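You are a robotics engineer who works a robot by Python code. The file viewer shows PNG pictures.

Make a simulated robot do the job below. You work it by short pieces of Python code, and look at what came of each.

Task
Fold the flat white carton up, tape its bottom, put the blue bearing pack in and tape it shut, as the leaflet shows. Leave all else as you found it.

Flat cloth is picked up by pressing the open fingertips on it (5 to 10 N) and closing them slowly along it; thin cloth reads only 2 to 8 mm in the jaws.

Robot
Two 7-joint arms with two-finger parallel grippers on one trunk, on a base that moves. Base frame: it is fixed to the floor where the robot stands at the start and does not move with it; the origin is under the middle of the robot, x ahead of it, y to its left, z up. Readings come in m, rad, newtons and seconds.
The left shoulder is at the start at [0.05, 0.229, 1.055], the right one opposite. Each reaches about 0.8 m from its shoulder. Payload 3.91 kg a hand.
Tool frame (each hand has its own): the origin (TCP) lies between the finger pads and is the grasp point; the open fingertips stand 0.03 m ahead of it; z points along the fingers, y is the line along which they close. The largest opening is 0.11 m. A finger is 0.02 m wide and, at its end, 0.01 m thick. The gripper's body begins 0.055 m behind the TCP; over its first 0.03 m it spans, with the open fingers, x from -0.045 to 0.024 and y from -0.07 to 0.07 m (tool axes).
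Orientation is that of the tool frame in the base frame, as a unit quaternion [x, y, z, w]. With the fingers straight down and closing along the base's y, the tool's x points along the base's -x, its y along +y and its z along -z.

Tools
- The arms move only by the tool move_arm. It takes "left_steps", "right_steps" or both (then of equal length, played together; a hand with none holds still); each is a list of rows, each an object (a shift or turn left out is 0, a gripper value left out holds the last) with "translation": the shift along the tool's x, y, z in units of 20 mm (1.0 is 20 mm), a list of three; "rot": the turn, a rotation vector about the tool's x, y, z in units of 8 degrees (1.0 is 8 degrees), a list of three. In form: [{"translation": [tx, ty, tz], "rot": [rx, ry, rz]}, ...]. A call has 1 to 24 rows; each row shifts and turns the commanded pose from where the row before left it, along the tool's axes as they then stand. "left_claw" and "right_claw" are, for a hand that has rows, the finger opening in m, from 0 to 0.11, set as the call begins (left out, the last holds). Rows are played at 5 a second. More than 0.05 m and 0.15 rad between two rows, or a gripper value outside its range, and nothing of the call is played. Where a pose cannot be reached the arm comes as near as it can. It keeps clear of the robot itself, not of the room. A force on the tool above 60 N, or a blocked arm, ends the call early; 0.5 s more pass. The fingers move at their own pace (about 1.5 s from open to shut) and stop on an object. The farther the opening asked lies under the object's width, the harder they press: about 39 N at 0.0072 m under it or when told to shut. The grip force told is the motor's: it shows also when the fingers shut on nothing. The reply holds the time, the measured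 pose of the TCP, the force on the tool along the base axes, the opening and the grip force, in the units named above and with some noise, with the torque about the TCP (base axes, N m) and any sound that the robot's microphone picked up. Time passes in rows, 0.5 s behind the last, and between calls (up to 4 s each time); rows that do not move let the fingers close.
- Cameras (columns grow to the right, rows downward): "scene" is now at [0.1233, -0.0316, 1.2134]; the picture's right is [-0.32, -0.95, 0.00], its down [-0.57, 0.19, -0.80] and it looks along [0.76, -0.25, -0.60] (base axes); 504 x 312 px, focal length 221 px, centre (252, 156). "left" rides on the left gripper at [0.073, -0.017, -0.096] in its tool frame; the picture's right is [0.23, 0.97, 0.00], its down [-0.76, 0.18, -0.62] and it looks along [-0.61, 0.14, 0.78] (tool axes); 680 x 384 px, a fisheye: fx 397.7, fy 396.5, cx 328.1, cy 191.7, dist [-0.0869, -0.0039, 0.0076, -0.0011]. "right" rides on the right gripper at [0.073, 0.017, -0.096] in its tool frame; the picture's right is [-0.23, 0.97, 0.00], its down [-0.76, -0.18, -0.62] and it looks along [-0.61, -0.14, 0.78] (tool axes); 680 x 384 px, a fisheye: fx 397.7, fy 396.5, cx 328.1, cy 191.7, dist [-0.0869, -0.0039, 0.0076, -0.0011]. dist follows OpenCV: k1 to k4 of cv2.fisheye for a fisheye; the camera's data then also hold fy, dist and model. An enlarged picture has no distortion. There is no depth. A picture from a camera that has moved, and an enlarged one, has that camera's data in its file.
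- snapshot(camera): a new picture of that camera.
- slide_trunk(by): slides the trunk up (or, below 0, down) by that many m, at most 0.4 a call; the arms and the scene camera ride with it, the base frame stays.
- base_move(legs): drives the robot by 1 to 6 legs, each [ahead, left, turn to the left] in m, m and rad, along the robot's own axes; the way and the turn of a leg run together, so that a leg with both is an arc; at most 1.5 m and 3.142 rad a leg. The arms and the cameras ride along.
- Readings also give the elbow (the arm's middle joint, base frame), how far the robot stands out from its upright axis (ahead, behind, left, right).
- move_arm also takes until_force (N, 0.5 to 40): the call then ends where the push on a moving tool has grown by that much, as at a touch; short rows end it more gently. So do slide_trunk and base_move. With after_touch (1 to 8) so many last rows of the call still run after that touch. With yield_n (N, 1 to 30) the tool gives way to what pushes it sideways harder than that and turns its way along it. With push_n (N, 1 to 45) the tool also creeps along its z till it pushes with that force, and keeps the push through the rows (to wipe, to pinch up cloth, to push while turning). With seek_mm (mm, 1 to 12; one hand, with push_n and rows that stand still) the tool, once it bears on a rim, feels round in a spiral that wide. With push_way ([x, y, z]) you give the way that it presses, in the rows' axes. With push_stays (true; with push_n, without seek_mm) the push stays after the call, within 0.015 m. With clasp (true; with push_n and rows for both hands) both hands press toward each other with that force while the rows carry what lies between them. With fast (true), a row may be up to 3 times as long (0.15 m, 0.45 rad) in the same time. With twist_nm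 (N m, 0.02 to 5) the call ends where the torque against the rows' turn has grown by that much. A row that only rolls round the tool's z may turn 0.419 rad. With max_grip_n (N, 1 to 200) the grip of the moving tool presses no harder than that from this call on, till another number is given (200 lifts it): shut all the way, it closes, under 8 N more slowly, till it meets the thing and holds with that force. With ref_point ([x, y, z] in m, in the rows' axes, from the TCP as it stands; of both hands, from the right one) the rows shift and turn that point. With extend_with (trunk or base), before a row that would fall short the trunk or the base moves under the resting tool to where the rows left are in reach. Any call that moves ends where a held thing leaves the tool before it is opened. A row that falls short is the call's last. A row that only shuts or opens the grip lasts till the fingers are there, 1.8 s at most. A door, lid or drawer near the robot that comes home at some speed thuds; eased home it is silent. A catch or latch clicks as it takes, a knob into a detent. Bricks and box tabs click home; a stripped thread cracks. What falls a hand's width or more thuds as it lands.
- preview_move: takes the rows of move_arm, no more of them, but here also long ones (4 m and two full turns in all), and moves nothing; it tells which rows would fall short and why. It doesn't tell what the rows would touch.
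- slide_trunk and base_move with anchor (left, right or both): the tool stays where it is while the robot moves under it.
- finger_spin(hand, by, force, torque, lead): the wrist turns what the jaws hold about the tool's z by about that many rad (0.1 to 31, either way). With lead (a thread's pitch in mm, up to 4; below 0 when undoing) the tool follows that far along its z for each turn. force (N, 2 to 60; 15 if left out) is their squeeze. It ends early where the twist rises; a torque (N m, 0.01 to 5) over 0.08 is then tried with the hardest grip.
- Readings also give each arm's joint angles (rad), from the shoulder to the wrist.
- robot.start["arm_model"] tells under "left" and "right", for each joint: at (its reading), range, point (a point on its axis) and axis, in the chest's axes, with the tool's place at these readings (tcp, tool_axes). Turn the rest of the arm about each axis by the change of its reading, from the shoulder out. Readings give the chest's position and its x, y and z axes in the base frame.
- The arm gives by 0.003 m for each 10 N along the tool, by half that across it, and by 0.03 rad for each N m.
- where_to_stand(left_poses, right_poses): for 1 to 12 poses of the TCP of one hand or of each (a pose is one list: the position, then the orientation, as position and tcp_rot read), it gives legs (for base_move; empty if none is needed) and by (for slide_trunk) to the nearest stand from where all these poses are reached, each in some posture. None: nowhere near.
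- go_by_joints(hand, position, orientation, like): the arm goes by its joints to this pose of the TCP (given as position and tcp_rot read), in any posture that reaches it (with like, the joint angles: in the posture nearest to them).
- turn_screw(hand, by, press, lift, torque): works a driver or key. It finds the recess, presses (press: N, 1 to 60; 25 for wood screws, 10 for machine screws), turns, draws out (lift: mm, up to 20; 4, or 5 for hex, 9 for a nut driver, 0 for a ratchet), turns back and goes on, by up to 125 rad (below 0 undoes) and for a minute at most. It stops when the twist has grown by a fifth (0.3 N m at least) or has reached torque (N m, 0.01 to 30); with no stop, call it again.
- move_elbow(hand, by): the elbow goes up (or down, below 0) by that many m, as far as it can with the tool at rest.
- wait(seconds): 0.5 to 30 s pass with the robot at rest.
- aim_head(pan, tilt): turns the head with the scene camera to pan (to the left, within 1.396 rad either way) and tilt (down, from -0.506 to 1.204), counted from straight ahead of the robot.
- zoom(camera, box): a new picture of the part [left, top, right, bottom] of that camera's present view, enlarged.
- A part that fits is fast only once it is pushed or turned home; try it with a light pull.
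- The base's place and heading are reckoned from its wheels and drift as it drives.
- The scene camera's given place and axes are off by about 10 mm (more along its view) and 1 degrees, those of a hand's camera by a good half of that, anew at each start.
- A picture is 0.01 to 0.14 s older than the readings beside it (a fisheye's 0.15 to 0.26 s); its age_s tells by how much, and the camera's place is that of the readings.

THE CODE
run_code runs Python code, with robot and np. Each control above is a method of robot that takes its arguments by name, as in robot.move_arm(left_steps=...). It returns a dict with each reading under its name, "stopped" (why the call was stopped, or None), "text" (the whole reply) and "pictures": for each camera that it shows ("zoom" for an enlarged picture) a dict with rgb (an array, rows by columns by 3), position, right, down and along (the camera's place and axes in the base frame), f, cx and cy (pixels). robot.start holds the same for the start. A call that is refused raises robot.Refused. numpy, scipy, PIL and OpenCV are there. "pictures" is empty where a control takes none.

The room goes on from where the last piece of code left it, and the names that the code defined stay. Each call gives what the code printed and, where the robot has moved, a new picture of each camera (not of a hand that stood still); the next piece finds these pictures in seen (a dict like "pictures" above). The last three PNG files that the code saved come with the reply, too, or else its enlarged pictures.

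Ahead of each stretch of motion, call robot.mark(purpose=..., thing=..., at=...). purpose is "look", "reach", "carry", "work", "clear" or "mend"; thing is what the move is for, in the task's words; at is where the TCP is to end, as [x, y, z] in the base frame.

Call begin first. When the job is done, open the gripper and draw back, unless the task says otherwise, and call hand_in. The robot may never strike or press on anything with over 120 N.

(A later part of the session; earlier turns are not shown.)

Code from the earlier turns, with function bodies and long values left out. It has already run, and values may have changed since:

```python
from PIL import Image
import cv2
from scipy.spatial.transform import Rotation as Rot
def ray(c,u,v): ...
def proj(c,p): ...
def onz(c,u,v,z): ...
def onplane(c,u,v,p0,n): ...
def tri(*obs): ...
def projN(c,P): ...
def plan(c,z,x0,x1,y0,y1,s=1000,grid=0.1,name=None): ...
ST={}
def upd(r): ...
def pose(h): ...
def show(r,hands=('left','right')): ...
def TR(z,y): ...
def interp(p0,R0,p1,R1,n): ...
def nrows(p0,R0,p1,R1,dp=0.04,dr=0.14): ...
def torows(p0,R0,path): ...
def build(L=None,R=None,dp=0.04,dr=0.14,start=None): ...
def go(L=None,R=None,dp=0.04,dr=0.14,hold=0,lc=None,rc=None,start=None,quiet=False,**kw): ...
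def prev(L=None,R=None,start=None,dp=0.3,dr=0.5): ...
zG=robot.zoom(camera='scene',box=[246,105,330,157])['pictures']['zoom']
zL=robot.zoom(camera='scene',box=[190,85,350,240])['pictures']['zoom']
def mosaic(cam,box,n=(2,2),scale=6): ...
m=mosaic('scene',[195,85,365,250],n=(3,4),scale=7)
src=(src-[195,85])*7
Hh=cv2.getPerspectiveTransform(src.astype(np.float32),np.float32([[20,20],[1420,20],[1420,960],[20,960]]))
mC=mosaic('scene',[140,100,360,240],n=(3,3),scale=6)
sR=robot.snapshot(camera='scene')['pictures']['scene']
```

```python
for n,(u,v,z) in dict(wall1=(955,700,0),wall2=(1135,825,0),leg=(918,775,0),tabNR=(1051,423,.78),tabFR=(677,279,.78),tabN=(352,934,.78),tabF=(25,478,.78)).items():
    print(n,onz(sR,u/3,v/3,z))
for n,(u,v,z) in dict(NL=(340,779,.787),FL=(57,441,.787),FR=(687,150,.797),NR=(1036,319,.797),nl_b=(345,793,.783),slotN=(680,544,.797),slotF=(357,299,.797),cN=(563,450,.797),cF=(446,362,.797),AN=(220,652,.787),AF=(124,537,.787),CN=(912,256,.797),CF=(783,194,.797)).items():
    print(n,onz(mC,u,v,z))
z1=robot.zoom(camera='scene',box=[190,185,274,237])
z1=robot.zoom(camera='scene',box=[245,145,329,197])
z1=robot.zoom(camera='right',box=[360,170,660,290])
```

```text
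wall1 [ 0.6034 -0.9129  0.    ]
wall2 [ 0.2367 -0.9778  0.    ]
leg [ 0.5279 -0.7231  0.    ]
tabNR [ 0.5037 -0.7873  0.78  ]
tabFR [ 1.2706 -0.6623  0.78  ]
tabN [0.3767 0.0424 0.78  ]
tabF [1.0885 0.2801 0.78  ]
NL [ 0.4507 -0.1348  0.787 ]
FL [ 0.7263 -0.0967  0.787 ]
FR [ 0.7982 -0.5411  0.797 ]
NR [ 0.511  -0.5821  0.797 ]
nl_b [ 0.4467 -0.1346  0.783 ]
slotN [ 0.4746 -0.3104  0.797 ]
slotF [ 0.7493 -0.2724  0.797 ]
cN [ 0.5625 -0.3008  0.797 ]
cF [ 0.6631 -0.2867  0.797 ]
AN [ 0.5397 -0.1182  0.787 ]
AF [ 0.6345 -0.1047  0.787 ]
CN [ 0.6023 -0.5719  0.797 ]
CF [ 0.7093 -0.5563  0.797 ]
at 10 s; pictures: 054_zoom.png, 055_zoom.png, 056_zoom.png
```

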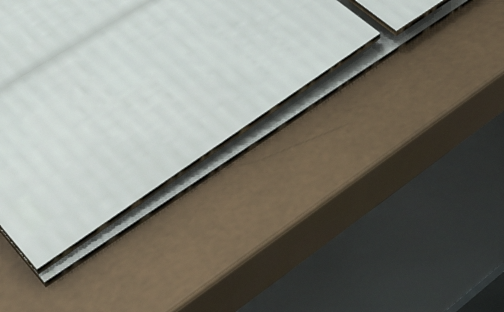

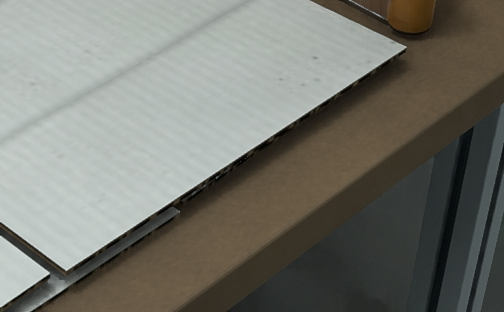

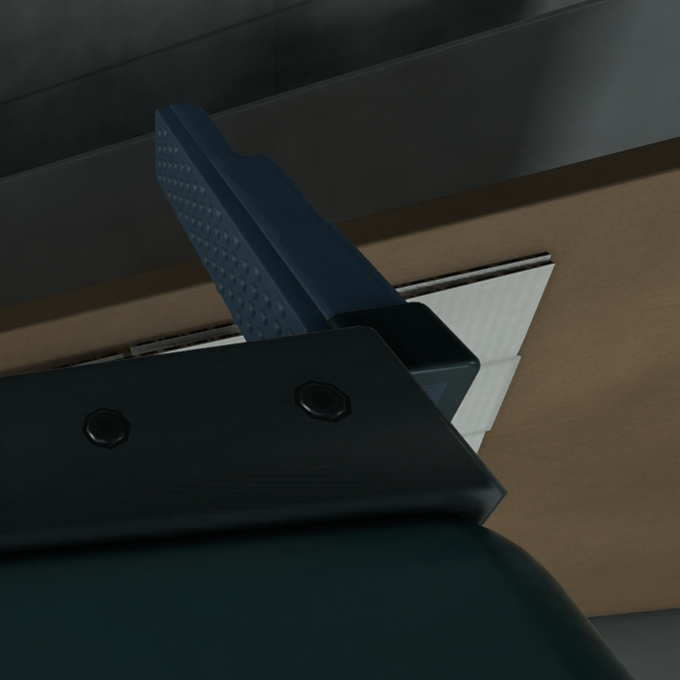

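```python
from scipy.optimize import least_squares
AM=robot.start['arm_model']
def fk(h,q):
    m=AM[h]; R=np.eye(3); t=np.zeros(3); pts=[]
    for i in range(7):
        a=np.array(m['axis'][i]);a=a/np.linalg.norm(a);p=np.array(m['point'][i])
        pts.append(R@p+t)
        Ri=Rot.from_rotvec(a*(q[i]-m['at'][i])).as_matrix()
        t=R@(p-Ri@p)+t; R=R@Ri
    return R@np.array(m['tcp'])+t, R@np.array(m['tool_axes']).T, pts
for h in('left','right'):
    p,R,pts=fk(h,ST[h+'_joint angles']); print(p+ST['chest position'],ST[h+'_position'],pts[3]+ST['chest position'],ST[h+'_elbow']); print(R.round(3))
    print(np.linalg.norm(pts[3]-pts[1]),np.linalg.norm(pts[5]-pts[3]),np.linalg.norm(p-pts[5]))
# work frame (u,v,z), turned by TH
TH=np.radians(9.0); RW=Rot.from_euler('z',TH)
def W(u,v,z): return RW.apply([u,v,z])
def Wi(p): return RW.inv().apply(p)
def WR(z,y): return RW*TR(z,y)
def iks(h,p,R,n=24):
    # all postures by elbow swivel; p,R in chest frame
    rng=np.array(AM[h]['range']); out=[]; rs=np.random.RandomState(0)
    for k in range(n):
        q0=rng[:,0]+(rng[:,1]-rng[:,0])*(0.1+0.8*rs.rand(7))
        def f(q):
            pp,RR,_=fk(h,q); return np.r_[pp-p,0.2*Rot.from_matrix(RR.T@R).as_rotvec()]
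        s=least_squares(f,q0,bounds=(rng[:,0]+.02,rng[:,1]-.02),max_nfev=40)
        if s.cost<1e-7: out.append(s.x)
    return out
import time
t0=time.time()
for nm,h,p,R in [('flapgrip L','left',[0.45,0.14,0.87-1.055],TR([1,0,0],[0,-1,0])),('flap up L','left',[0.55,0.14,1.08-1.055],TR([0,0,-1],[0,-1,0]))]:
    qs=iks(h,np.array(p),R.as_matrix(),12); print(nm,R.as_matrix()[:,0])
    for q in qs: print(q.round(2),fk(h,q)[2][3].round(2))
print(time.time()-t0)
```

```text
[0.2693 0.4204 0.9498] [0.2695, 0.421, 0.9512] [0.0062 0.5366 1.0513] [0.0056, 0.5372, 1.0537]
[[-1.     0.004  0.   ]
 [ 0.004  1.    -0.003]
 [-0.    -0.003 -1.   ]]
0.3106103129684933 0.3006270029732378 0.19000012799701804
[ 0.2404 -0.4594  0.9489] [0.2415, -0.4604, 0.9504] [-0.0564 -0.4931  1.1754] [-0.0547, -0.4964, 1.1758]
[[-1.    -0.002  0.001]
 [-0.002  1.     0.003]
 [-0.001  0.003 -1.   ]]
0.310665900645375 0.30070138414983777 0.19000005957259222
flapgrip L [0. 0. 1.]
[-0.04  0.38 -0.6   2.27  2.29  0.87  0.99] [ 0.06  0.33 -0.29]
[-0.33 -0.38 -0.17  2.27 -0.1  -0.39  2.83] [-0.02  0.11 -0.28]
[ 0.58  0.77 -1.29  2.27 -0.79 -1.36 -1.65] [ 0.18  0.43 -0.19]
[ 0.37  0.7  -1.06  2.27 -0.83 -1.24 -1.78] [ 0.15  0.42 -0.23]
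[ 0.18  0.6  -0.85  2.27 -0.86 -1.09 -1.91] [ 0.11  0.39 -0.26]
[ 0.02  0.44 -0.66  2.27 -0.86 -0.93 -2.08] [ 0.07  0.35 -0.29]
[ 1.19  0.75 -1.93  2.27 -0.61 -1.66 -1.31] [ 0.27  0.43 -0.1 ]
flap up L [1. 0. 0.]
[ 1.91  0.34 -1.44  1.02  1.73 -1.94 -2.4 ] [0.33 0.31 0.1 ]
[ 1.88  0.33 -1.36  1.02  1.67 -1.98 -2.4 ] [0.33 0.31 0.09]
[ 1.87  0.33 -1.35  1.02  1.66 -1.98 -2.4 ] [0.33 0.31 0.09]
3.12550687789917
at 10 s; pictures: none, as the robot has not moved
```

```python
tg=W(0.04,-0.33,0); leg=Rot.from_euler('z',-TH/2).apply(tg)
robot.mark(purpose='reach',thing='white carton',at=W(0.31,0.09,1.07).tolist())
r=upd(robot.base_move(legs=[[float(leg[0]),float(leg[1]),float(TH)]])); 
r=upd(robot.slide_trunk(by=0.12))
r=upd(robot.aim_head(pan=-0.1,tilt=0.8)); print(r['text'])
```

```text
time: 16.8
left_position: [0.2886, 0.1383, 1.0722]
left_tcp_rot: [-0.078, 0.997, 0.0, 0.001]
left_ft_force: [-1.3, 0.3, -0.9]
left_torque: [0.0, 0.0, 0.01]
left_opening: 0.1101
left_grip_force: 0.0
left_joint angles: [1.674, 1.77, -1.318, 2.229, -1.363, 1.862, -2.655]
left_elbow: [0.0082, 0.2133, 1.1719]
right_position: [0.3989, -0.7347, 1.0693]
right_tcp_rot: [-0.079, 0.997, 0.0, 0.0]
right_ft_force: [0.3, -0.8, 0.4]
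right_torque: [-0.04, -0.01, -0.05]
right_opening: 0.11
right_grip_force: 0.0
right_joint angles: [0.796, 2.168, -0.766, 2.199, -1.171, 1.429, -2.969]
right_elbow: [0.1077, -0.8134, 1.2946]
trunk travel left (down, up): [-0.393, 0.11]
robot x, y, heading: [0.0896, -0.318, 0.158]
stands out: [0.315, 0.295, 0.598, 0.558]
chest position: [0.0876, -0.3181, 1.1699]
chest axes: [[0.9875, 0.1574, 0.0], [-0.1574, 0.9875, 0.0], [0.0, 0.0, 1.0]]
head pan, tilt: [-0.101, 0.799]
at 17 s; pictures: scene, right, left
```

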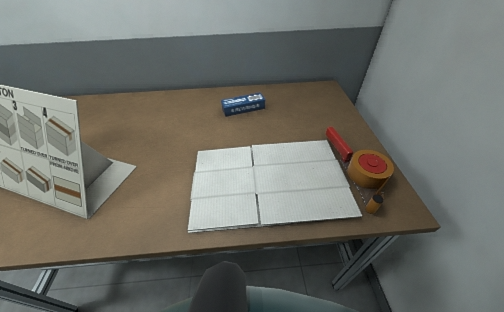

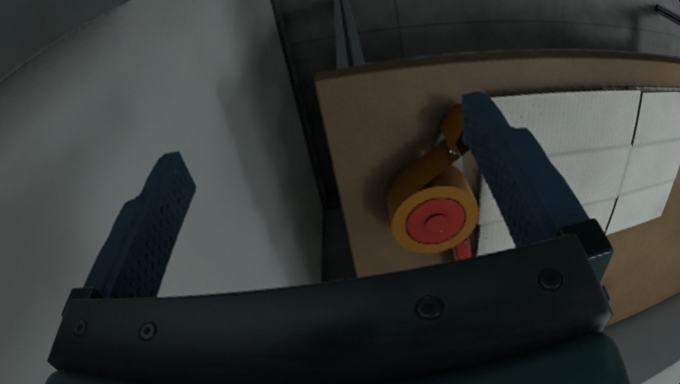

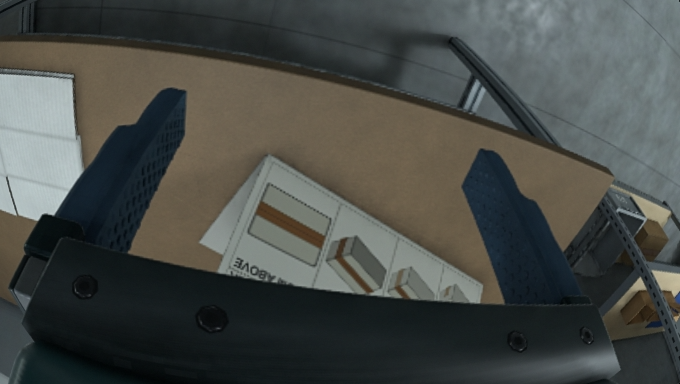

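```python
def wc(c):
    d=dict(c)
    for k in('position','right','down','along'): d[k]=Wi(np.array(c[k]))
    return d
def pose(h):
    return Wi(np.array(ST[h+'_position'],float)),RW.inv()*Rot.from_quat(ST[h+'_tcp_rot'])
def show(r,hands=('left','right')):
    print('t',r.get('time'),'stopped:',r.get('stopped'))
    for h in hands:
        if h+'_position' in r:
            R=(RW.inv()*Rot.from_quat(r[h+'_tcp_rot'])).as_matrix()
            print(h,Wi(r[h+'_position']),'z',R[:,2].round(3),'y',R[:,1].round(3),'F',Wi(r[h+'_ft_force']).round(1),'T',Wi(r[h+'_torque']).round(2),'open',r[h+'_opening'],'grip',r[h+'_grip_force'])
            print('    q',np.round(r[h+'_joint angles'],2),'elbow',Wi(r[h+'_elbow']).round(2))
    known=('time:','left_','right_','trunk travel','robot x','stands out','chest ','head pan')
    for l in r['text'].split('\n'):
        if not l.startswith(known): print('  >>',l)
def mk(purpose,thing,at): robot.mark(purpose=purpose,thing=thing,at=[round(float(x),4) for x in W(*at)])
def snap(cam): return wc(robot.snapshot(camera=cam)['pictures'][cam])
def zm(cam,box,name=None,up=1):
    c=wc(robot.zoom(camera=cam,box=[float(b) for b in box])['pictures']['zoom'])
    if name: Image.fromarray(c['rgb']).resize((int(c['rgb'].shape[1]*up),int(c['rgb'].shape[0]*up)),Image.LANCZOS).save(name)
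    return c
def sv(c,name,up=1): Image.fromarray(c['rgb']).resize((int(c['rgb'].shape[1]*up),int(c['rgb'].shape[0]*up)),Image.LANCZOS).save(name)
gS=zm('scene',[310,120,420,220],'g1.png',2)
gR=zm('right',[370,85,530,275],'g2.png',1.5)
gR2=zm('right',[415,95,495,175],'g3.png',1)
print(gS['rgb'].shape,gR['rgb'].shape)
```

```text
(312, 504, 3) (680, 680, 3)
at 17 s; pictures: g1.png, g2.png, g3.png
```

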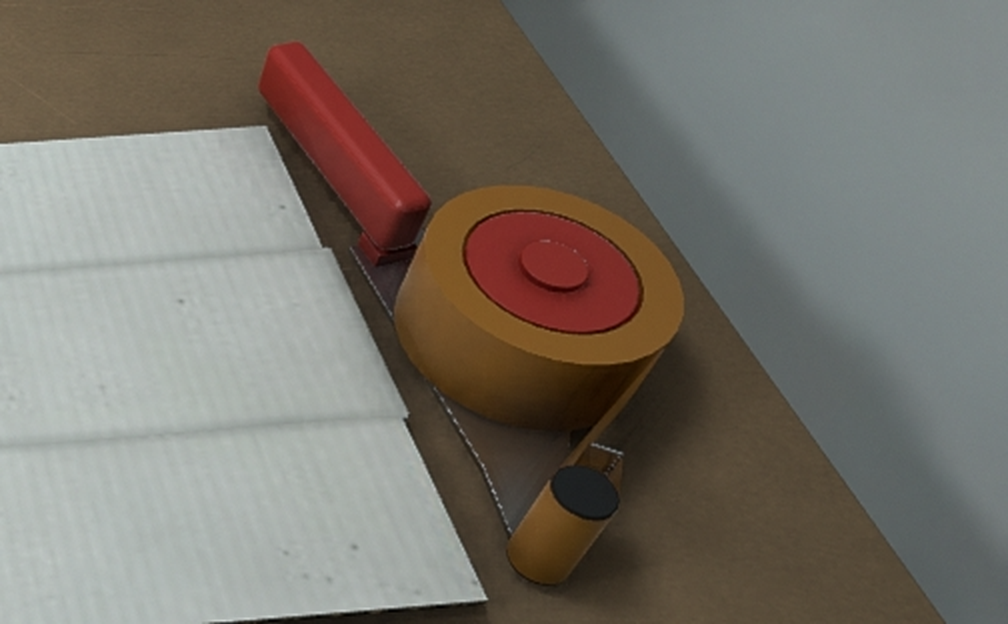

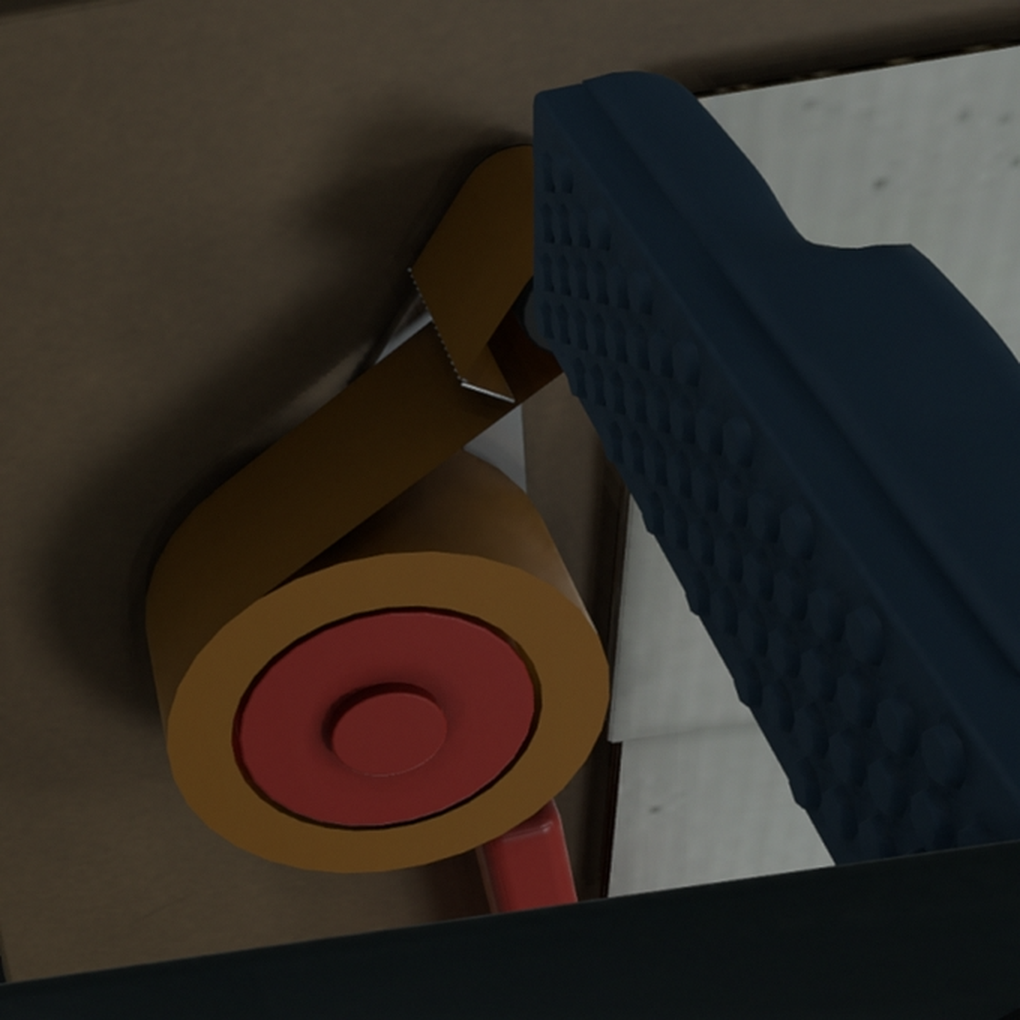

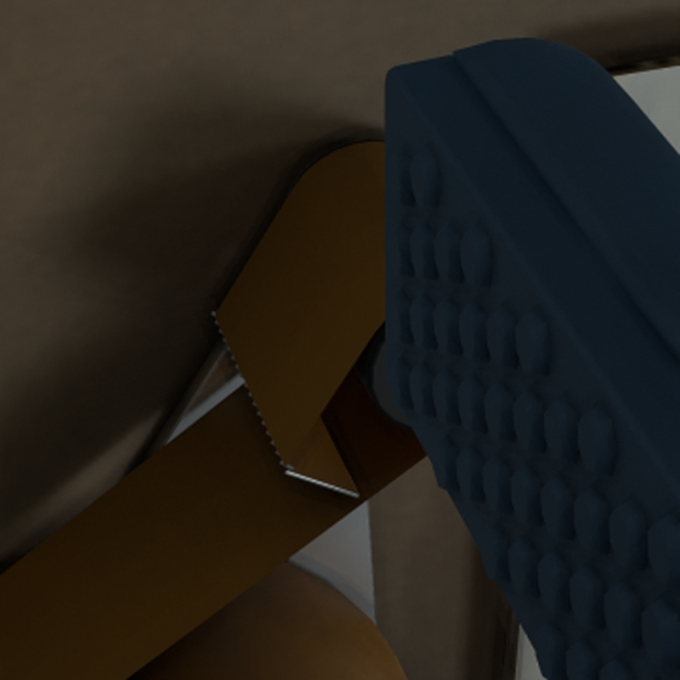

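```python
print('hub',tri((gS,555/2,264/2),(gR,389/1.5,736/1.5)))
print('blade tip',tri((gS,623/2,454/2),(gR,461/1.5,383/1.5)))
print('blade in',tri((gS,592/2,445/2),(gR,514/1.5,401/1.5)))
print('CF',tri((gS,330/2,249/2),(gR,609/1.5,741/1.5)))
gS0=gS
gF=zm('scene',[350,180,400,220])
m2=wc(mosaic('scene',[180,85,410,240],n=(3,3),scale=6)); 
Image.fromarray(m2['rgb']).save('m2.png')
plan(m2,0.838,0.40,0.82,-0.85,-0.60,s=2500,grid=0.02,name='pg.png')
plan(m2,0.79,0.36,1.0,-0.85,-0.15,s=1500,grid=0.05,name='pc.png');
```

```text
hub (array([ 0.5369, -0.7187,  0.8501]), [0.0072, 0.0072])
blade tip (array([ 0.4373, -0.6986,  0.8493]), [0.0059, 0.0059])
blade in (array([ 0.4431, -0.6882,  0.8499]), [0.0053, 0.0053])
CF (array([ 0.5998, -0.6513,  0.802 ]), [0.0061, 0.0061])
at 17 s; pictures: m2.png, pg.png, pc.png
```

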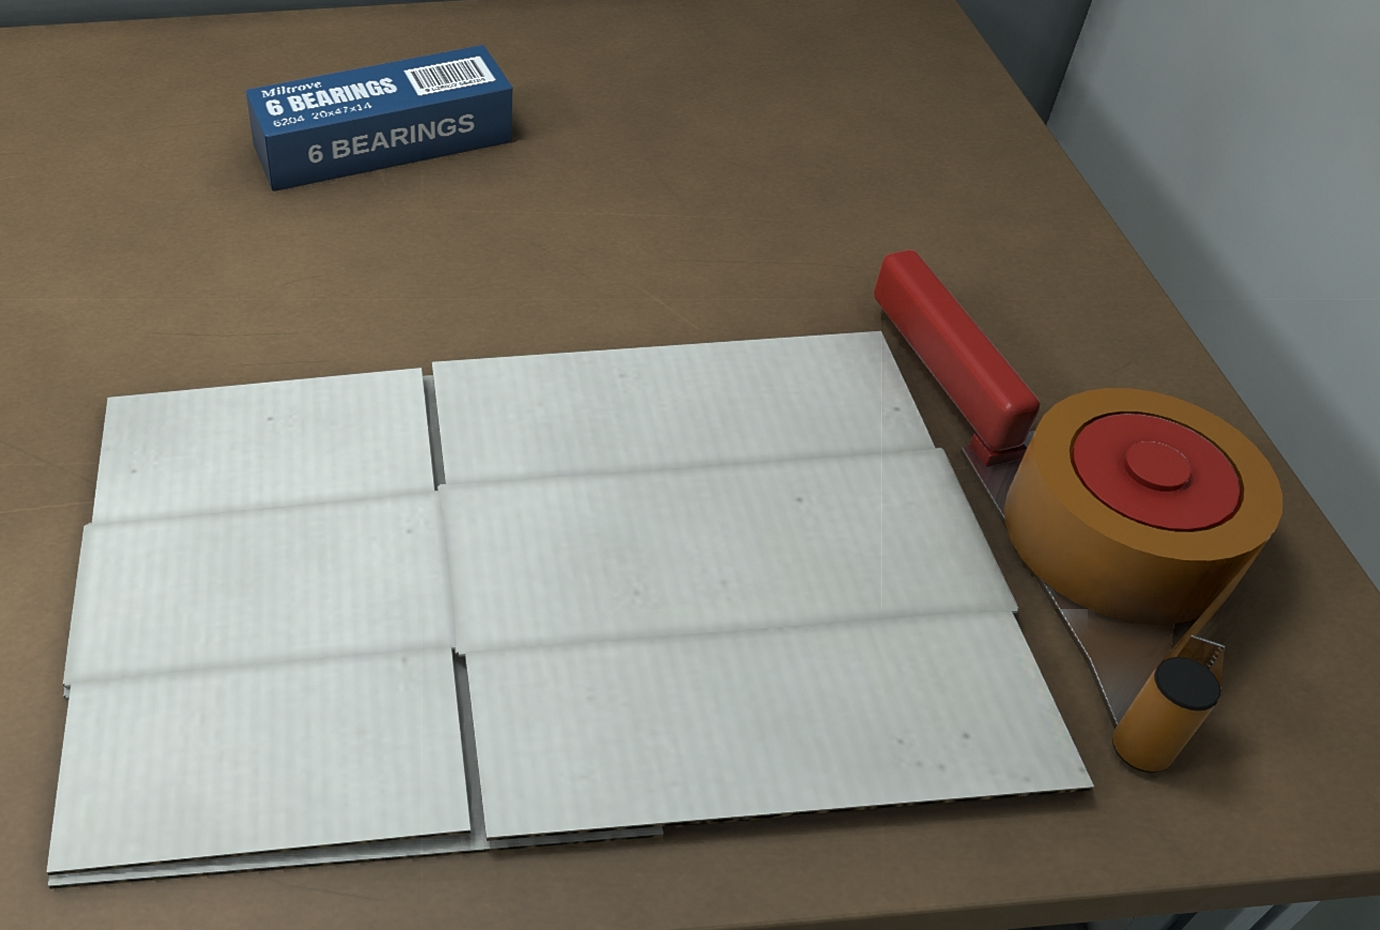

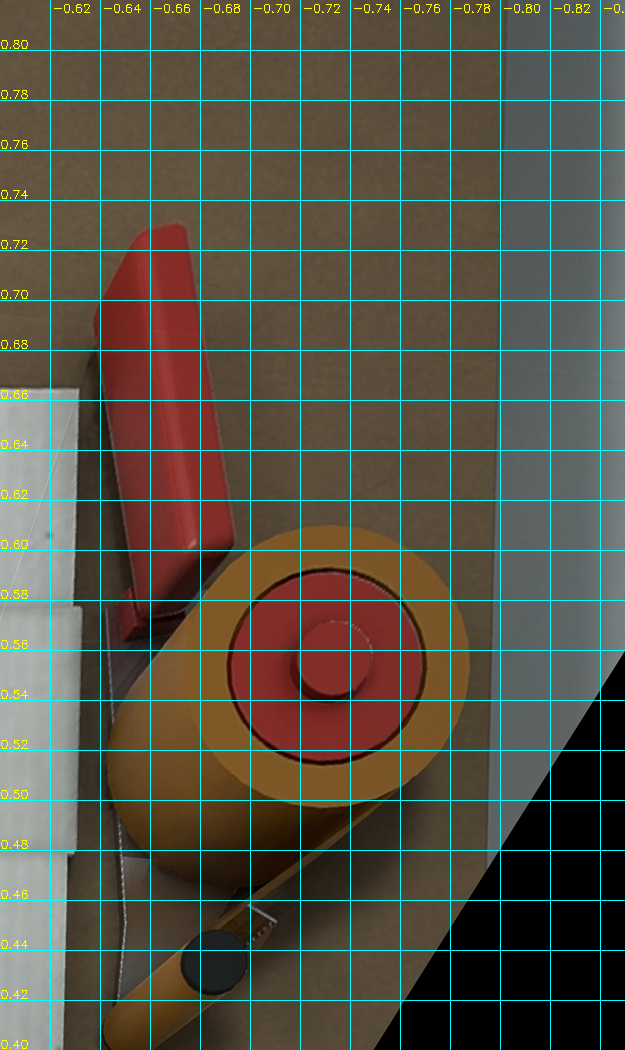

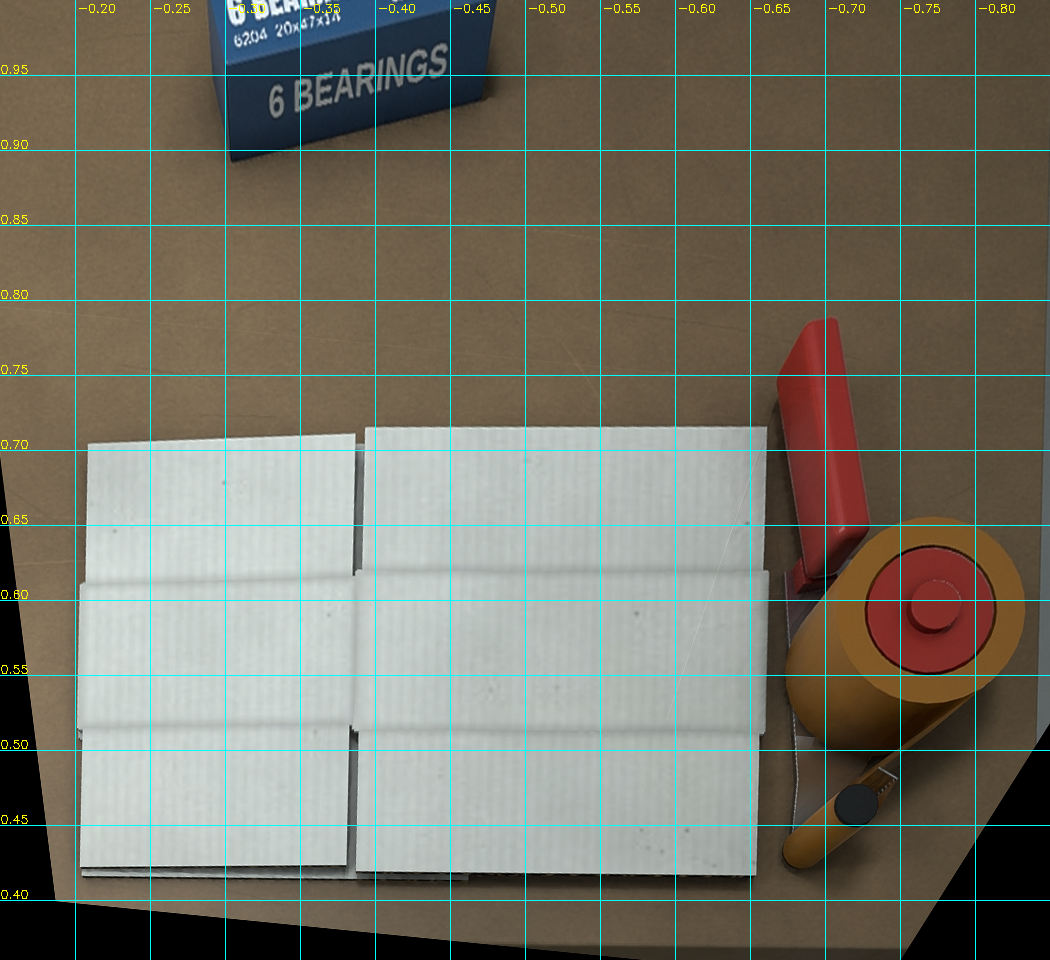

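```python
def rad(d): return np.radians(d)
def RL(t): return TR([0,-np.sin(rad(t)),-np.cos(rad(t))],[-1,0,0])
def RRt(t): return TR([0,np.sin(rad(t)),-np.cos(rad(t))],[0,-np.cos(rad(t)),-np.sin(rad(t))])
def tcp_for(pt,R,off): return np.array(pt,float)-R.apply(off)
Lw=[([0.42,-0.14,1.0],TR([0,0,-1],[-1,1,0])),([0.564,-0.225,0.86],RL(0))]
Rw=[([0.46,-0.64,1.0],TR([0,0.15,-1],[1,0,0])),(tcp_for([0.564,-0.615,0.88],RRt(25),[0,0.055,0.03]),RRt(25))]
print(Rw[1][0])
prev(L=Lw,R=Rw);
```

```text
[ 0.564  -0.5778  0.9304]
every row is in reach
at 17 s; pictures: scene
```

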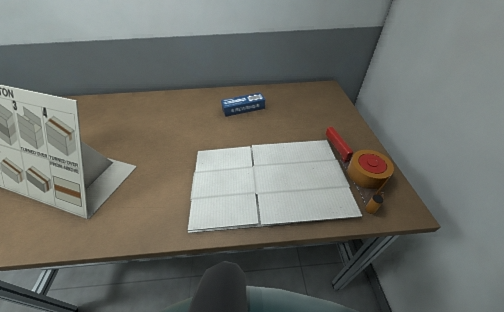

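```python
cal0={k:snap(k) for k in('scene','left','right')}
mk('reach','white carton',[0.564,-0.225,0.86])
r=go(L=Lw,R=Rw,lc=0.04,dr=0.148)
```

```text
t 21.8 stopped: None
left [ 0.5641 -0.2238  0.8575] z [ 0.     0.003 -1.   ] y [-1.    -0.004 -0.   ] F [-0.3  0.7  0.2] T [0.02 0.03 0.04] open 0.04 grip 0.2
    q [ 1.33  0.39 -1.59  1.31 -1.76  1.41 -0.63] elbow [0.38 0.   1.1 ]
right [ 0.5625 -0.5773  0.9306] z [ 0.002  0.425 -0.905] y [-0.001 -0.905 -0.425] F [-0.2  0.   0.3] T [-0.02 -0.02 -0.04] open 0.11 grip 0.1
    q [ 0.95  0.76 -0.78  1.41 -1.67  1.6   0.47] elbow [ 0.28 -0.76  1.05]
  >> left joints allow a turn about the tool's z of: [2.269, -3.665]
  >> right joints allow a turn about the tool's z of: [2.443, -3.316]
at 22 s; pictures: scene, right, left
```

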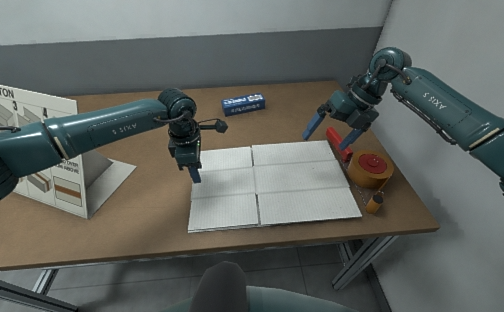

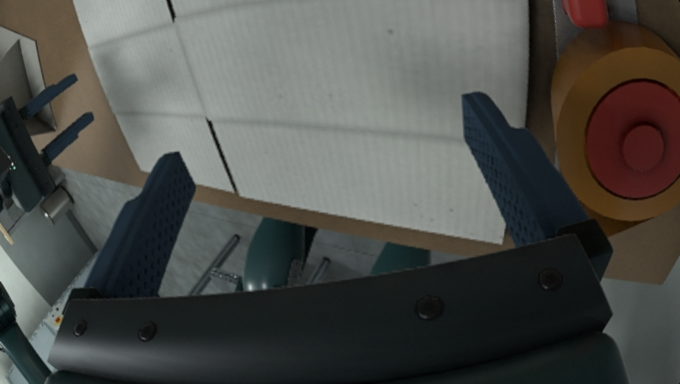

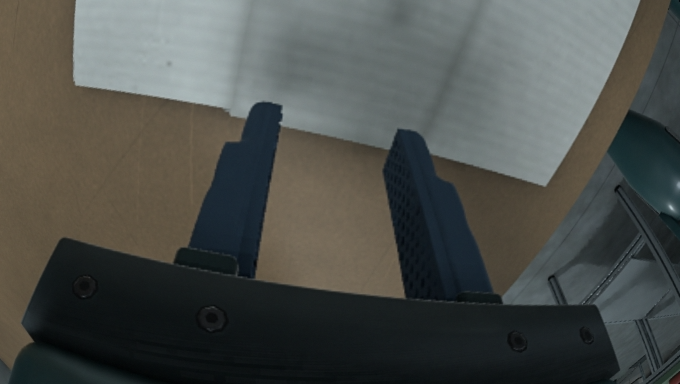

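```python
cal1={k:snap(k) for k in('scene','left','right')}
pose1={h:pose(h) for h in('left','right')}
def mark_pts(c,pts,name,up=2,col=(255,0,0)):
    im=cv2.resize(c['rgb'],None,fx=up,fy=up,interpolation=cv2.INTER_CUBIC)
    for p in pts:
        u,v=proj(c,p)*up
        if abs(u)<5000 and abs(v)<5000: cv2.circle(im,(int(round(u)),int(round(v))),3,col,-1)
    Image.fromarray(im).save(name)
def tips(h,op,P=None):
    p,R=P or pose(h)
    return [p+R.apply([x,s*(op/2+y),0.03]) for s in(-1,1) for x in(-.01,.01) for y in(0,.01)]
fL=zm('scene',[160,145,235,195]); mark_pts(fL,tips('left',0.04),'a.png')
fR=zm('scene',[295,105,375,160]); mark_pts(fR,tips('right',0.11),'b.png')
mark_pts(cal1['right'],tips('right',0.11)+tips('left',0.04),'c.png')
```

```text
at 22 s; pictures: a.png, b.png, c.png
```

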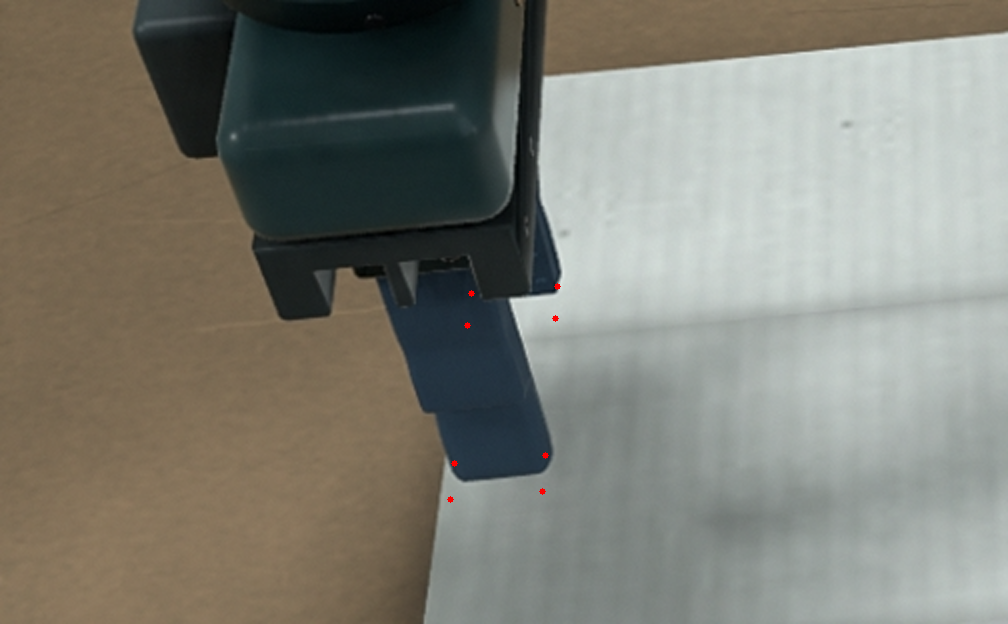

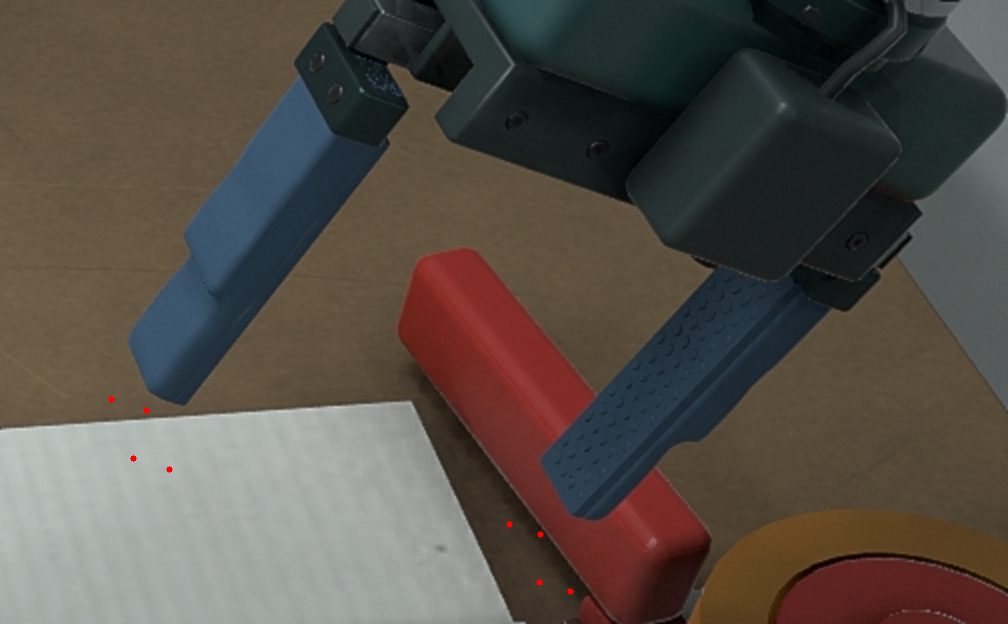

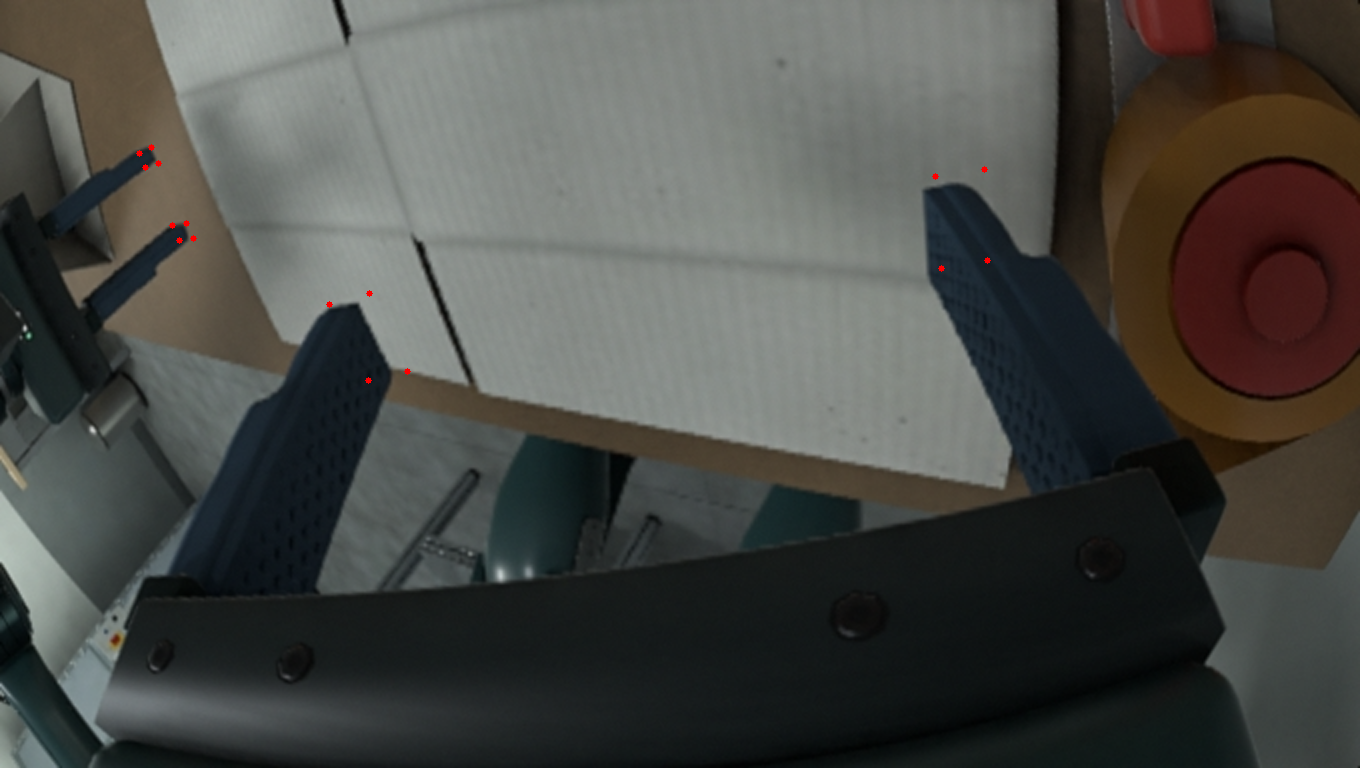

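```python
def Cm(c): return np.stack([c['right'],c['down'],c['along']],1)
def fix(c,par,x):
    C=Cm(par); Rc=C@Rot.from_rotvec(x[:3]).as_matrix()@np.linalg.inv(C)
    d=dict(c); d['position']=c['position']+C@x[3:6]
    for k in('right','down','along'): d[k]=Rc@c[k]
    return d
OB=[]  # (camname, pic, parent, u, v, point-name or fn, sigma_rad)
def ob(cam,pic,par,pts,up=1,sig=0.002):
    for n,(u,v) in pts.items(): OB.append((cam,pic,par,u/up,v/up,n,sig))
ob('scene',m2,cal0['scene'],dict(NL=(47,872),FL=(108,398),NR=(1093,788),sNr=(488,838),rN=(457,650),rF=(438,490),CF=(942,449),hub=(1158,465),AF=(84,525),s1=(134,471),s2=(800,499),s3=(966,736),AN=(64,686),tNR=((440-180)*6,(227-85)*6)),sig=0.0015)
ob('scene',cal0['scene'],cal0['scene'],dict(lfN=(88,219),lfB=(136,167)),sig=0.004)
ob('scene',gS0,cal0['scene'],dict(bt=(623,454),bi=(592,445)),up=2,sig=0.0015)
ob('left',cal1['left'],cal1['left'],dict(FL=(74,85),NL=(546,186),AF=(225,109),s1=(169,64)),sig=0.003)
ob('right',cal1['right'],cal1['right'],dict(NR=(1005,488),sNr=(476,390),rN=(416,237),rF=(348,43),hub=(1286,294),s2=(781,63),s3=(902,421),NL=(284,342),tNR=(1326,569),lfN=(113,259),lfB=(73,81)),up=2,sig=0.003)
ob('left',cal0['left'],cal0['left'],dict(NL=(73,78),AN=(81,136),lfN=(268,154),lfB=(200,242)),sig=0.004)
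ob('right',gR,cal0['right'],dict(hub=(389,736),bt=(461,383),bi=(514,401),CF=(609,741),s3=(881,183)),up=1.5,sig=0.002)
ob('right',cal0['right'],cal0['right'],dict(tNR=(315,74)),sig=0.003)
def fp(h,P,x,y):
    p,R=P; return lambda zt:p+R.apply([x,y,zt])
ob('scene',fR,cal1['scene'],{fp('right',pose1['right'],0,.055):(558,490),fp('right',pose1['right'],-.009,-.055):(185,404)},up=2,sig=0.001)
ob('scene',fL,cal1['scene'],{fp('left',pose1['left'],0,.027):(505,478)},up=2,sig=0.002)
ob('right',cal1['right'],cal1['right'],{fp('right',pose1['right'],0,.055):(925.5,233),fp('right',pose1['right'],0,-.055):(374.5,339),fp('left',pose1['left'],0,-.024):(152,153),fp('left',pose1['left'],0,.024):(185,231)},up=2,sig=0.004)
ob('left',cal1['left'],cal1['left'],{fp('left',pose1['left'],0,.02):(390,151)},sig=0.004)
ob('left',cal0['left'],cal0['left'],{fp('left',(cal0['left']['position']-pose1['left'][1].inv().inv().apply([0,0,0]),None),0,0):(0,0)} if 0 else {},sig=0.004)
def bundle(verbose=True):
    names=sorted({o[5] for o in OB if isinstance(o[5],str)}); ci={'scene':0,'left':6,'right':12}
    P0=[tri(*[(o[1],o[3],o[4]) for o in OB if o[5]==n])[0] for n in names]
    def res(x,det=False):
        out=[];dd=[]
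        for cam,pic,par,u,v,n,sig in OB:
            c=fix(pic,par,x[ci[cam]:ci[cam]+6])
            P=x[19+3*names.index(n):22+3*names.index(n)] if isinstance(n,str) else n(x[18])
            e=(proj(c,P)-[u,v])/c['f']; out+=list(e/sig); dd.append((cam,n if isinstance(n,str) else 'tip',(e*np.linalg.norm(P-c['position'])*1000).round(1)))
        for cam,(sr,st) in dict(scene=(.015,.01),left=(.009,.005),right=(.009,.005)).items():
            out+=list(x[ci[cam]:ci[cam]+3]/sr)+list(x[ci[cam]+3:ci[cam]+6]/st)
        out.append((x[18]-0.03)/0.002)
        return dd if det else np.array(out)
    s=least_squares(res,np.r_[np.zeros(18),0.03,np.ravel(P0)],loss='soft_l1')
    if verbose:
        for d in res(s.x,True): print(*d,end=' | ')
        print();print(s.x[:18].reshape(3,6),s.x[18])
    return {k:s.x[i:i+6] for k,i in ci.items()},{n:s.x[19+3*i:22+3*i] for i,n in enumerate(names)}
CAL,PT=bundle()
for n in PT: print(n,PT[n])
```

```text
scene NL [0.6 0.2] | scene FL [-0.4 -0.5] | scene NR [ 0.1 -0. ] | scene sNr [-0.5 -0.3] | scene rN [0.2 0.1] | scene rF [0. 0.] | scene CF [-0.   0.4] | scene hub [-0.9 -0.4] | scene AF [0.9 0.5] | scene s1 [-0.9 -0.4] | scene s2 [0.2 0.1] | scene s3 [-0.   0.4] | scene AN [0.1 0.4] | scene tNR [0.6 0.6] | scene lfN [ 1.  -0.9] | scene lfB [ 1.3 -0.7] | scene bt [0. 0.] | scene bi [-0.  -0.6] | left FL [ 0.1 -0.1] | left NL [-0.   0.5] | left AF [-0.1  0.2] | left s1 [ 0.1 -0.2] | right NR [-0.1 -0.1] | right sNr [2.7 0.5] | right rN [-0.3 -0.1] | right rF [-0.1 -0. ] | right hub [0.3 0.2] | right s2 [-0.1 -0.1] | right s3 [ 0.4 -0.1] | right NL [-0.3 -2. ] | right tNR [-0.4 -0.7] | right lfN [0.1 0.6] | right lfB [-1.1  0. ] | left NL [-0.7 -0.3] | left AN [-0.2  4.2] | left lfN [ 0.6 -0.1] | left lfB [ 0.7 -1.5] | right hub [-0.1 -0.5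] | right bt [0. 0.] | right bi [-0.  -0.5] | right CF [0.  0.4] | right s3 [0.4 0.4] | right tNR [0.8 6.8] | scene tip [-1.4 -0.6] | scene tip [1.2 0.6] | scene tip [-1.1 -1.6] | right tip [-0.8  0.2] | right tip [ 0.3 -0.5] | right tip [-2.3  2.5] | right tip [-3.1 -1.6] | left tip [-0.2 -0.2] | 
[[-0.0041  0.0033  0.0279 -0.0041  0.0057  0.0129]
 [-0.0056  0.0022  0.0076 -0.0041 -0.0003  0.0054]
 [ 0.0034  0.0007 -0.0137  0.0034 -0.0003 -0.0023]] 0.029056775716549594
AF [ 0.6128 -0.2027  0.783 ]
AN [ 0.5187 -0.1978  0.7803]
CF [ 0.5943 -0.6443  0.7944]
FL [ 0.695  -0.2117  0.7933]
NL [ 0.4256 -0.1989  0.7854]
NR [ 0.4025 -0.633   0.7931]
bi [ 0.4422 -0.6811  0.8364]
bt [ 0.4368 -0.6917  0.835 ]
hub [ 0.5343 -0.7118  0.8384]
lfB [ 0.6649 -0.0176  0.7798]
lfN [0.4931 0.0624 0.7826]
rF [ 0.6035 -0.3826  0.7931]
rN [ 0.5059 -0.3792  0.7929]
s1 [ 0.6399 -0.2269  0.7917]
s2 [ 0.571  -0.5612  0.7952]
s3 [ 0.4322 -0.59    0.7937]
sNr [ 0.414  -0.3788  0.7925]
tNR [ 0.3567 -0.8176  0.778 ]
at 22 s; pictures: none, as the robot has not moved
```

```python
def snap(cam):
    c=wc(robot.snapshot(camera=cam)['pictures'][cam]); return fix(c,c,CAL[cam])
def zm(cam,box,name=None,up=1):
    par=wc(robot.snapshot(camera=cam)['pictures'][cam])
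    c=fix(wc(robot.zoom(camera=cam,box=[float(b) for b in box])['pictures']['zoom']),par,CAL[cam])
    if name: sv(c,name,up)
    return c
def mos(box,n=(2,2),scale=5,name=None):
    c=wc(mosaic('scene',box,n,scale)); c=fix(c,c,CAL['scene'])
    if name: sv(c,name)
    return c
m2c=fix(m2,m2,CAL['scene'])
plan(m2c,0.793,0.36,1.0,-0.85,-0.15,s=1500,grid=0.05,name='pc.png')
plan(m2c,0.834,0.40,0.76,-0.80,-0.60,s=2500,grid=0.02,name='pg.png')
plan(fix(cal1['right'],cal1['right'],CAL['right']),0.793,0.36,0.7,-0.8,-0.15,s=1500,grid=0.05,name='pr.png');
```

```text
at 22 s; pictures: pc.png, pg.png, pr.png
```

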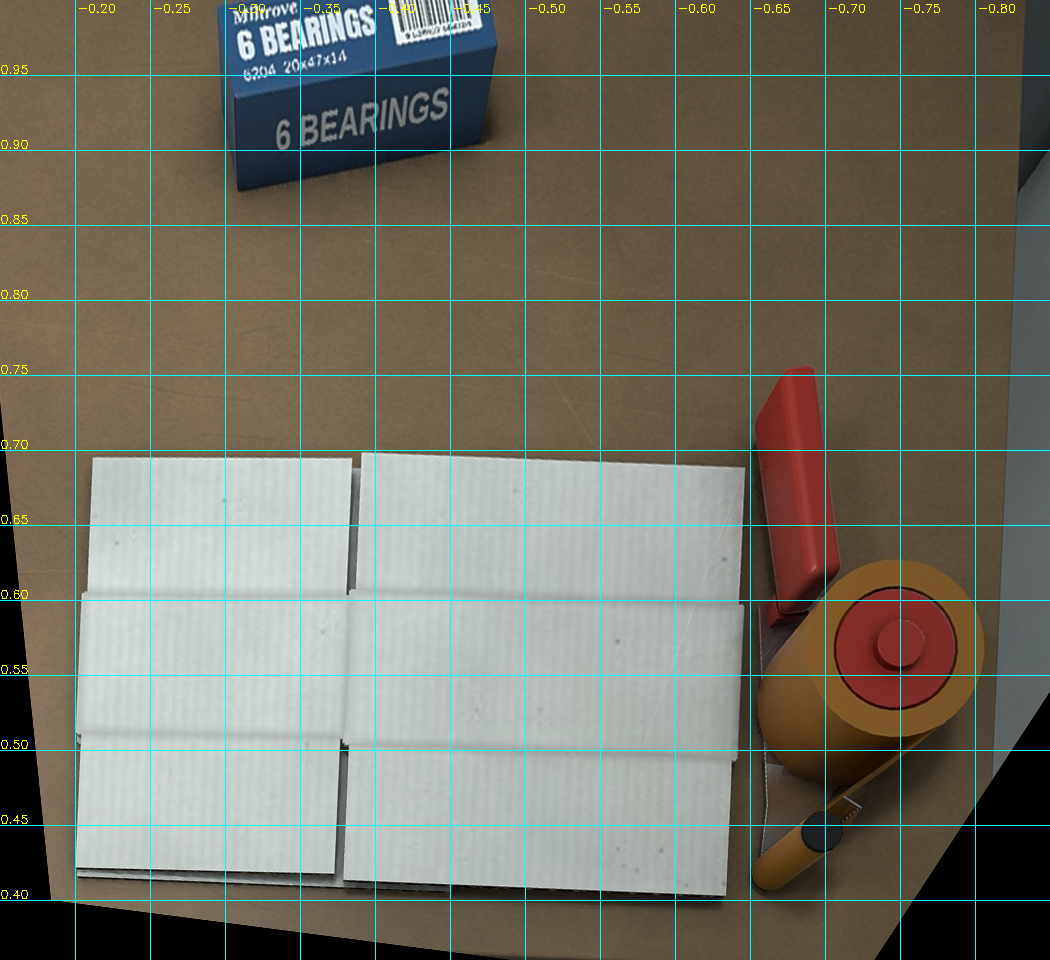

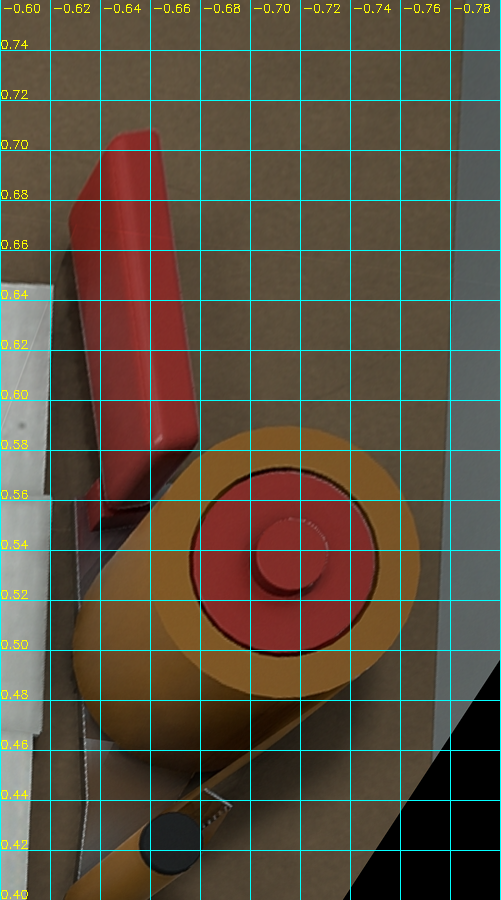

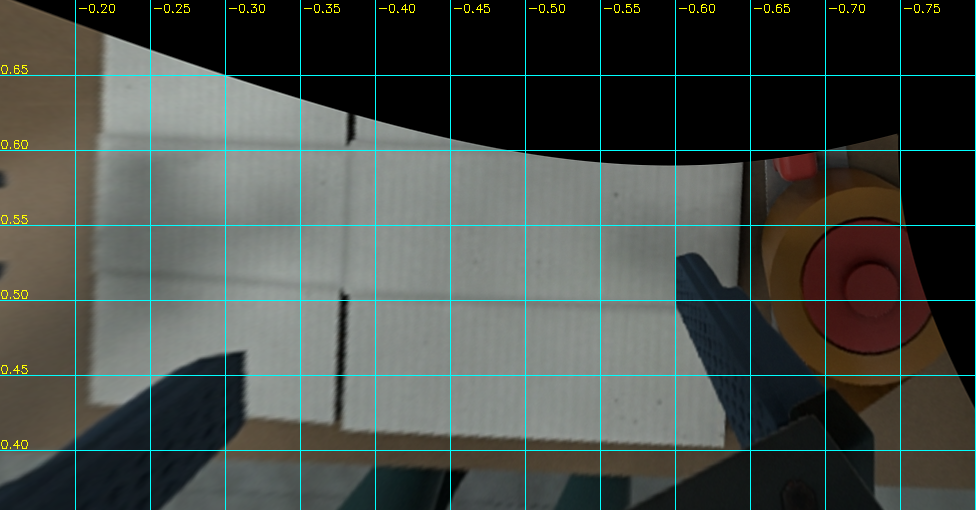

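```python
GUN0=dict(roller=np.array([0.4225,-0.668]),roll=np.array([0.535,-0.713]),blade=np.array([0.438,-0.692]))
mk('reach','white carton',[0.564,-0.217,0.815])
r=go(L=[([0.564,-0.217,0.826],RL(0))],quiet=True)
r=go(L=[([0.564,-0.217,0.808],RL(0))],dp=0.002,until_force=3)
```

```text
t 24.2 stopped: stopped in row 7 (left hand): the force on the tool changed by as much as was asked; the commanded pose now lies on the row's line, as far along as the tool got
left [ 0.5642 -0.2173  0.8177] z [-0.002 -0.004 -1.   ] y [-1.     0.001  0.002] F [-0.7 -0.4  0.8] T [-0.01  0.   -0.01] open 0.04 grip 0.1
    q [ 1.27  0.38 -1.61  1.25 -1.79  1.34 -0.68] elbow [ 0.37 -0.    1.08]
  >> left joints allow a turn about the tool's z of: [2.269, -4.014]
  >> stopped in row 7 (left hand): the force on the tool changed by as much as was asked; the commanded pose now lies on the row's line, as far along as the tool got
at 24 s; pictures: scene, left
```

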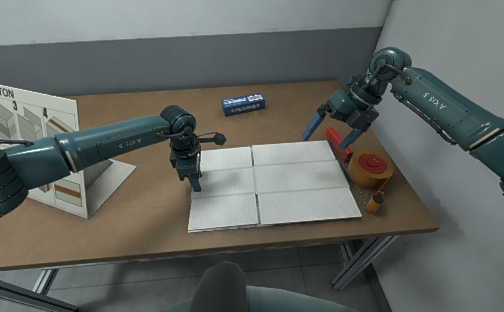

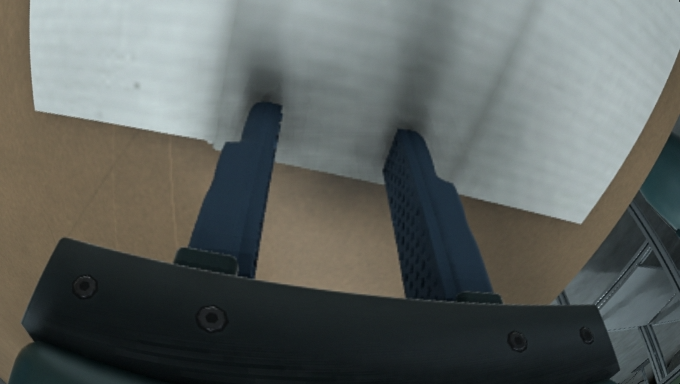

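```python
mk('work','white carton',[0.564,-0.157,0.816])
r=go(L=[([0.564,-0.217,0.8165],RL(0)),([0.564,-0.157,0.8165],RL(0))],dp=0.012,push_n=4)
c=mos([150,130,380,245],(2,2),4); plan(c,0.793,0.36,0.75,-0.75,-0.05,s=1500,grid=0.05,name='pc.png');
```

```text
t 25.9 stopped: None
left [ 0.564  -0.1585  0.8166] z [ 0. -0. -1.] y [-1.     0.004  0.   ] F [-0.7 -1.5  5.6] T [-0.08  0.03  0.02] open 0.04 grip 0.1
    q [ 1.26  0.52 -1.61  1.31 -1.78  1.32 -0.76] elbow [0.35 0.04 1.09]
  >> left joints allow a turn about the tool's z of: [2.269, -3.84]
at 26 s; pictures: scene, left, pc.png
```

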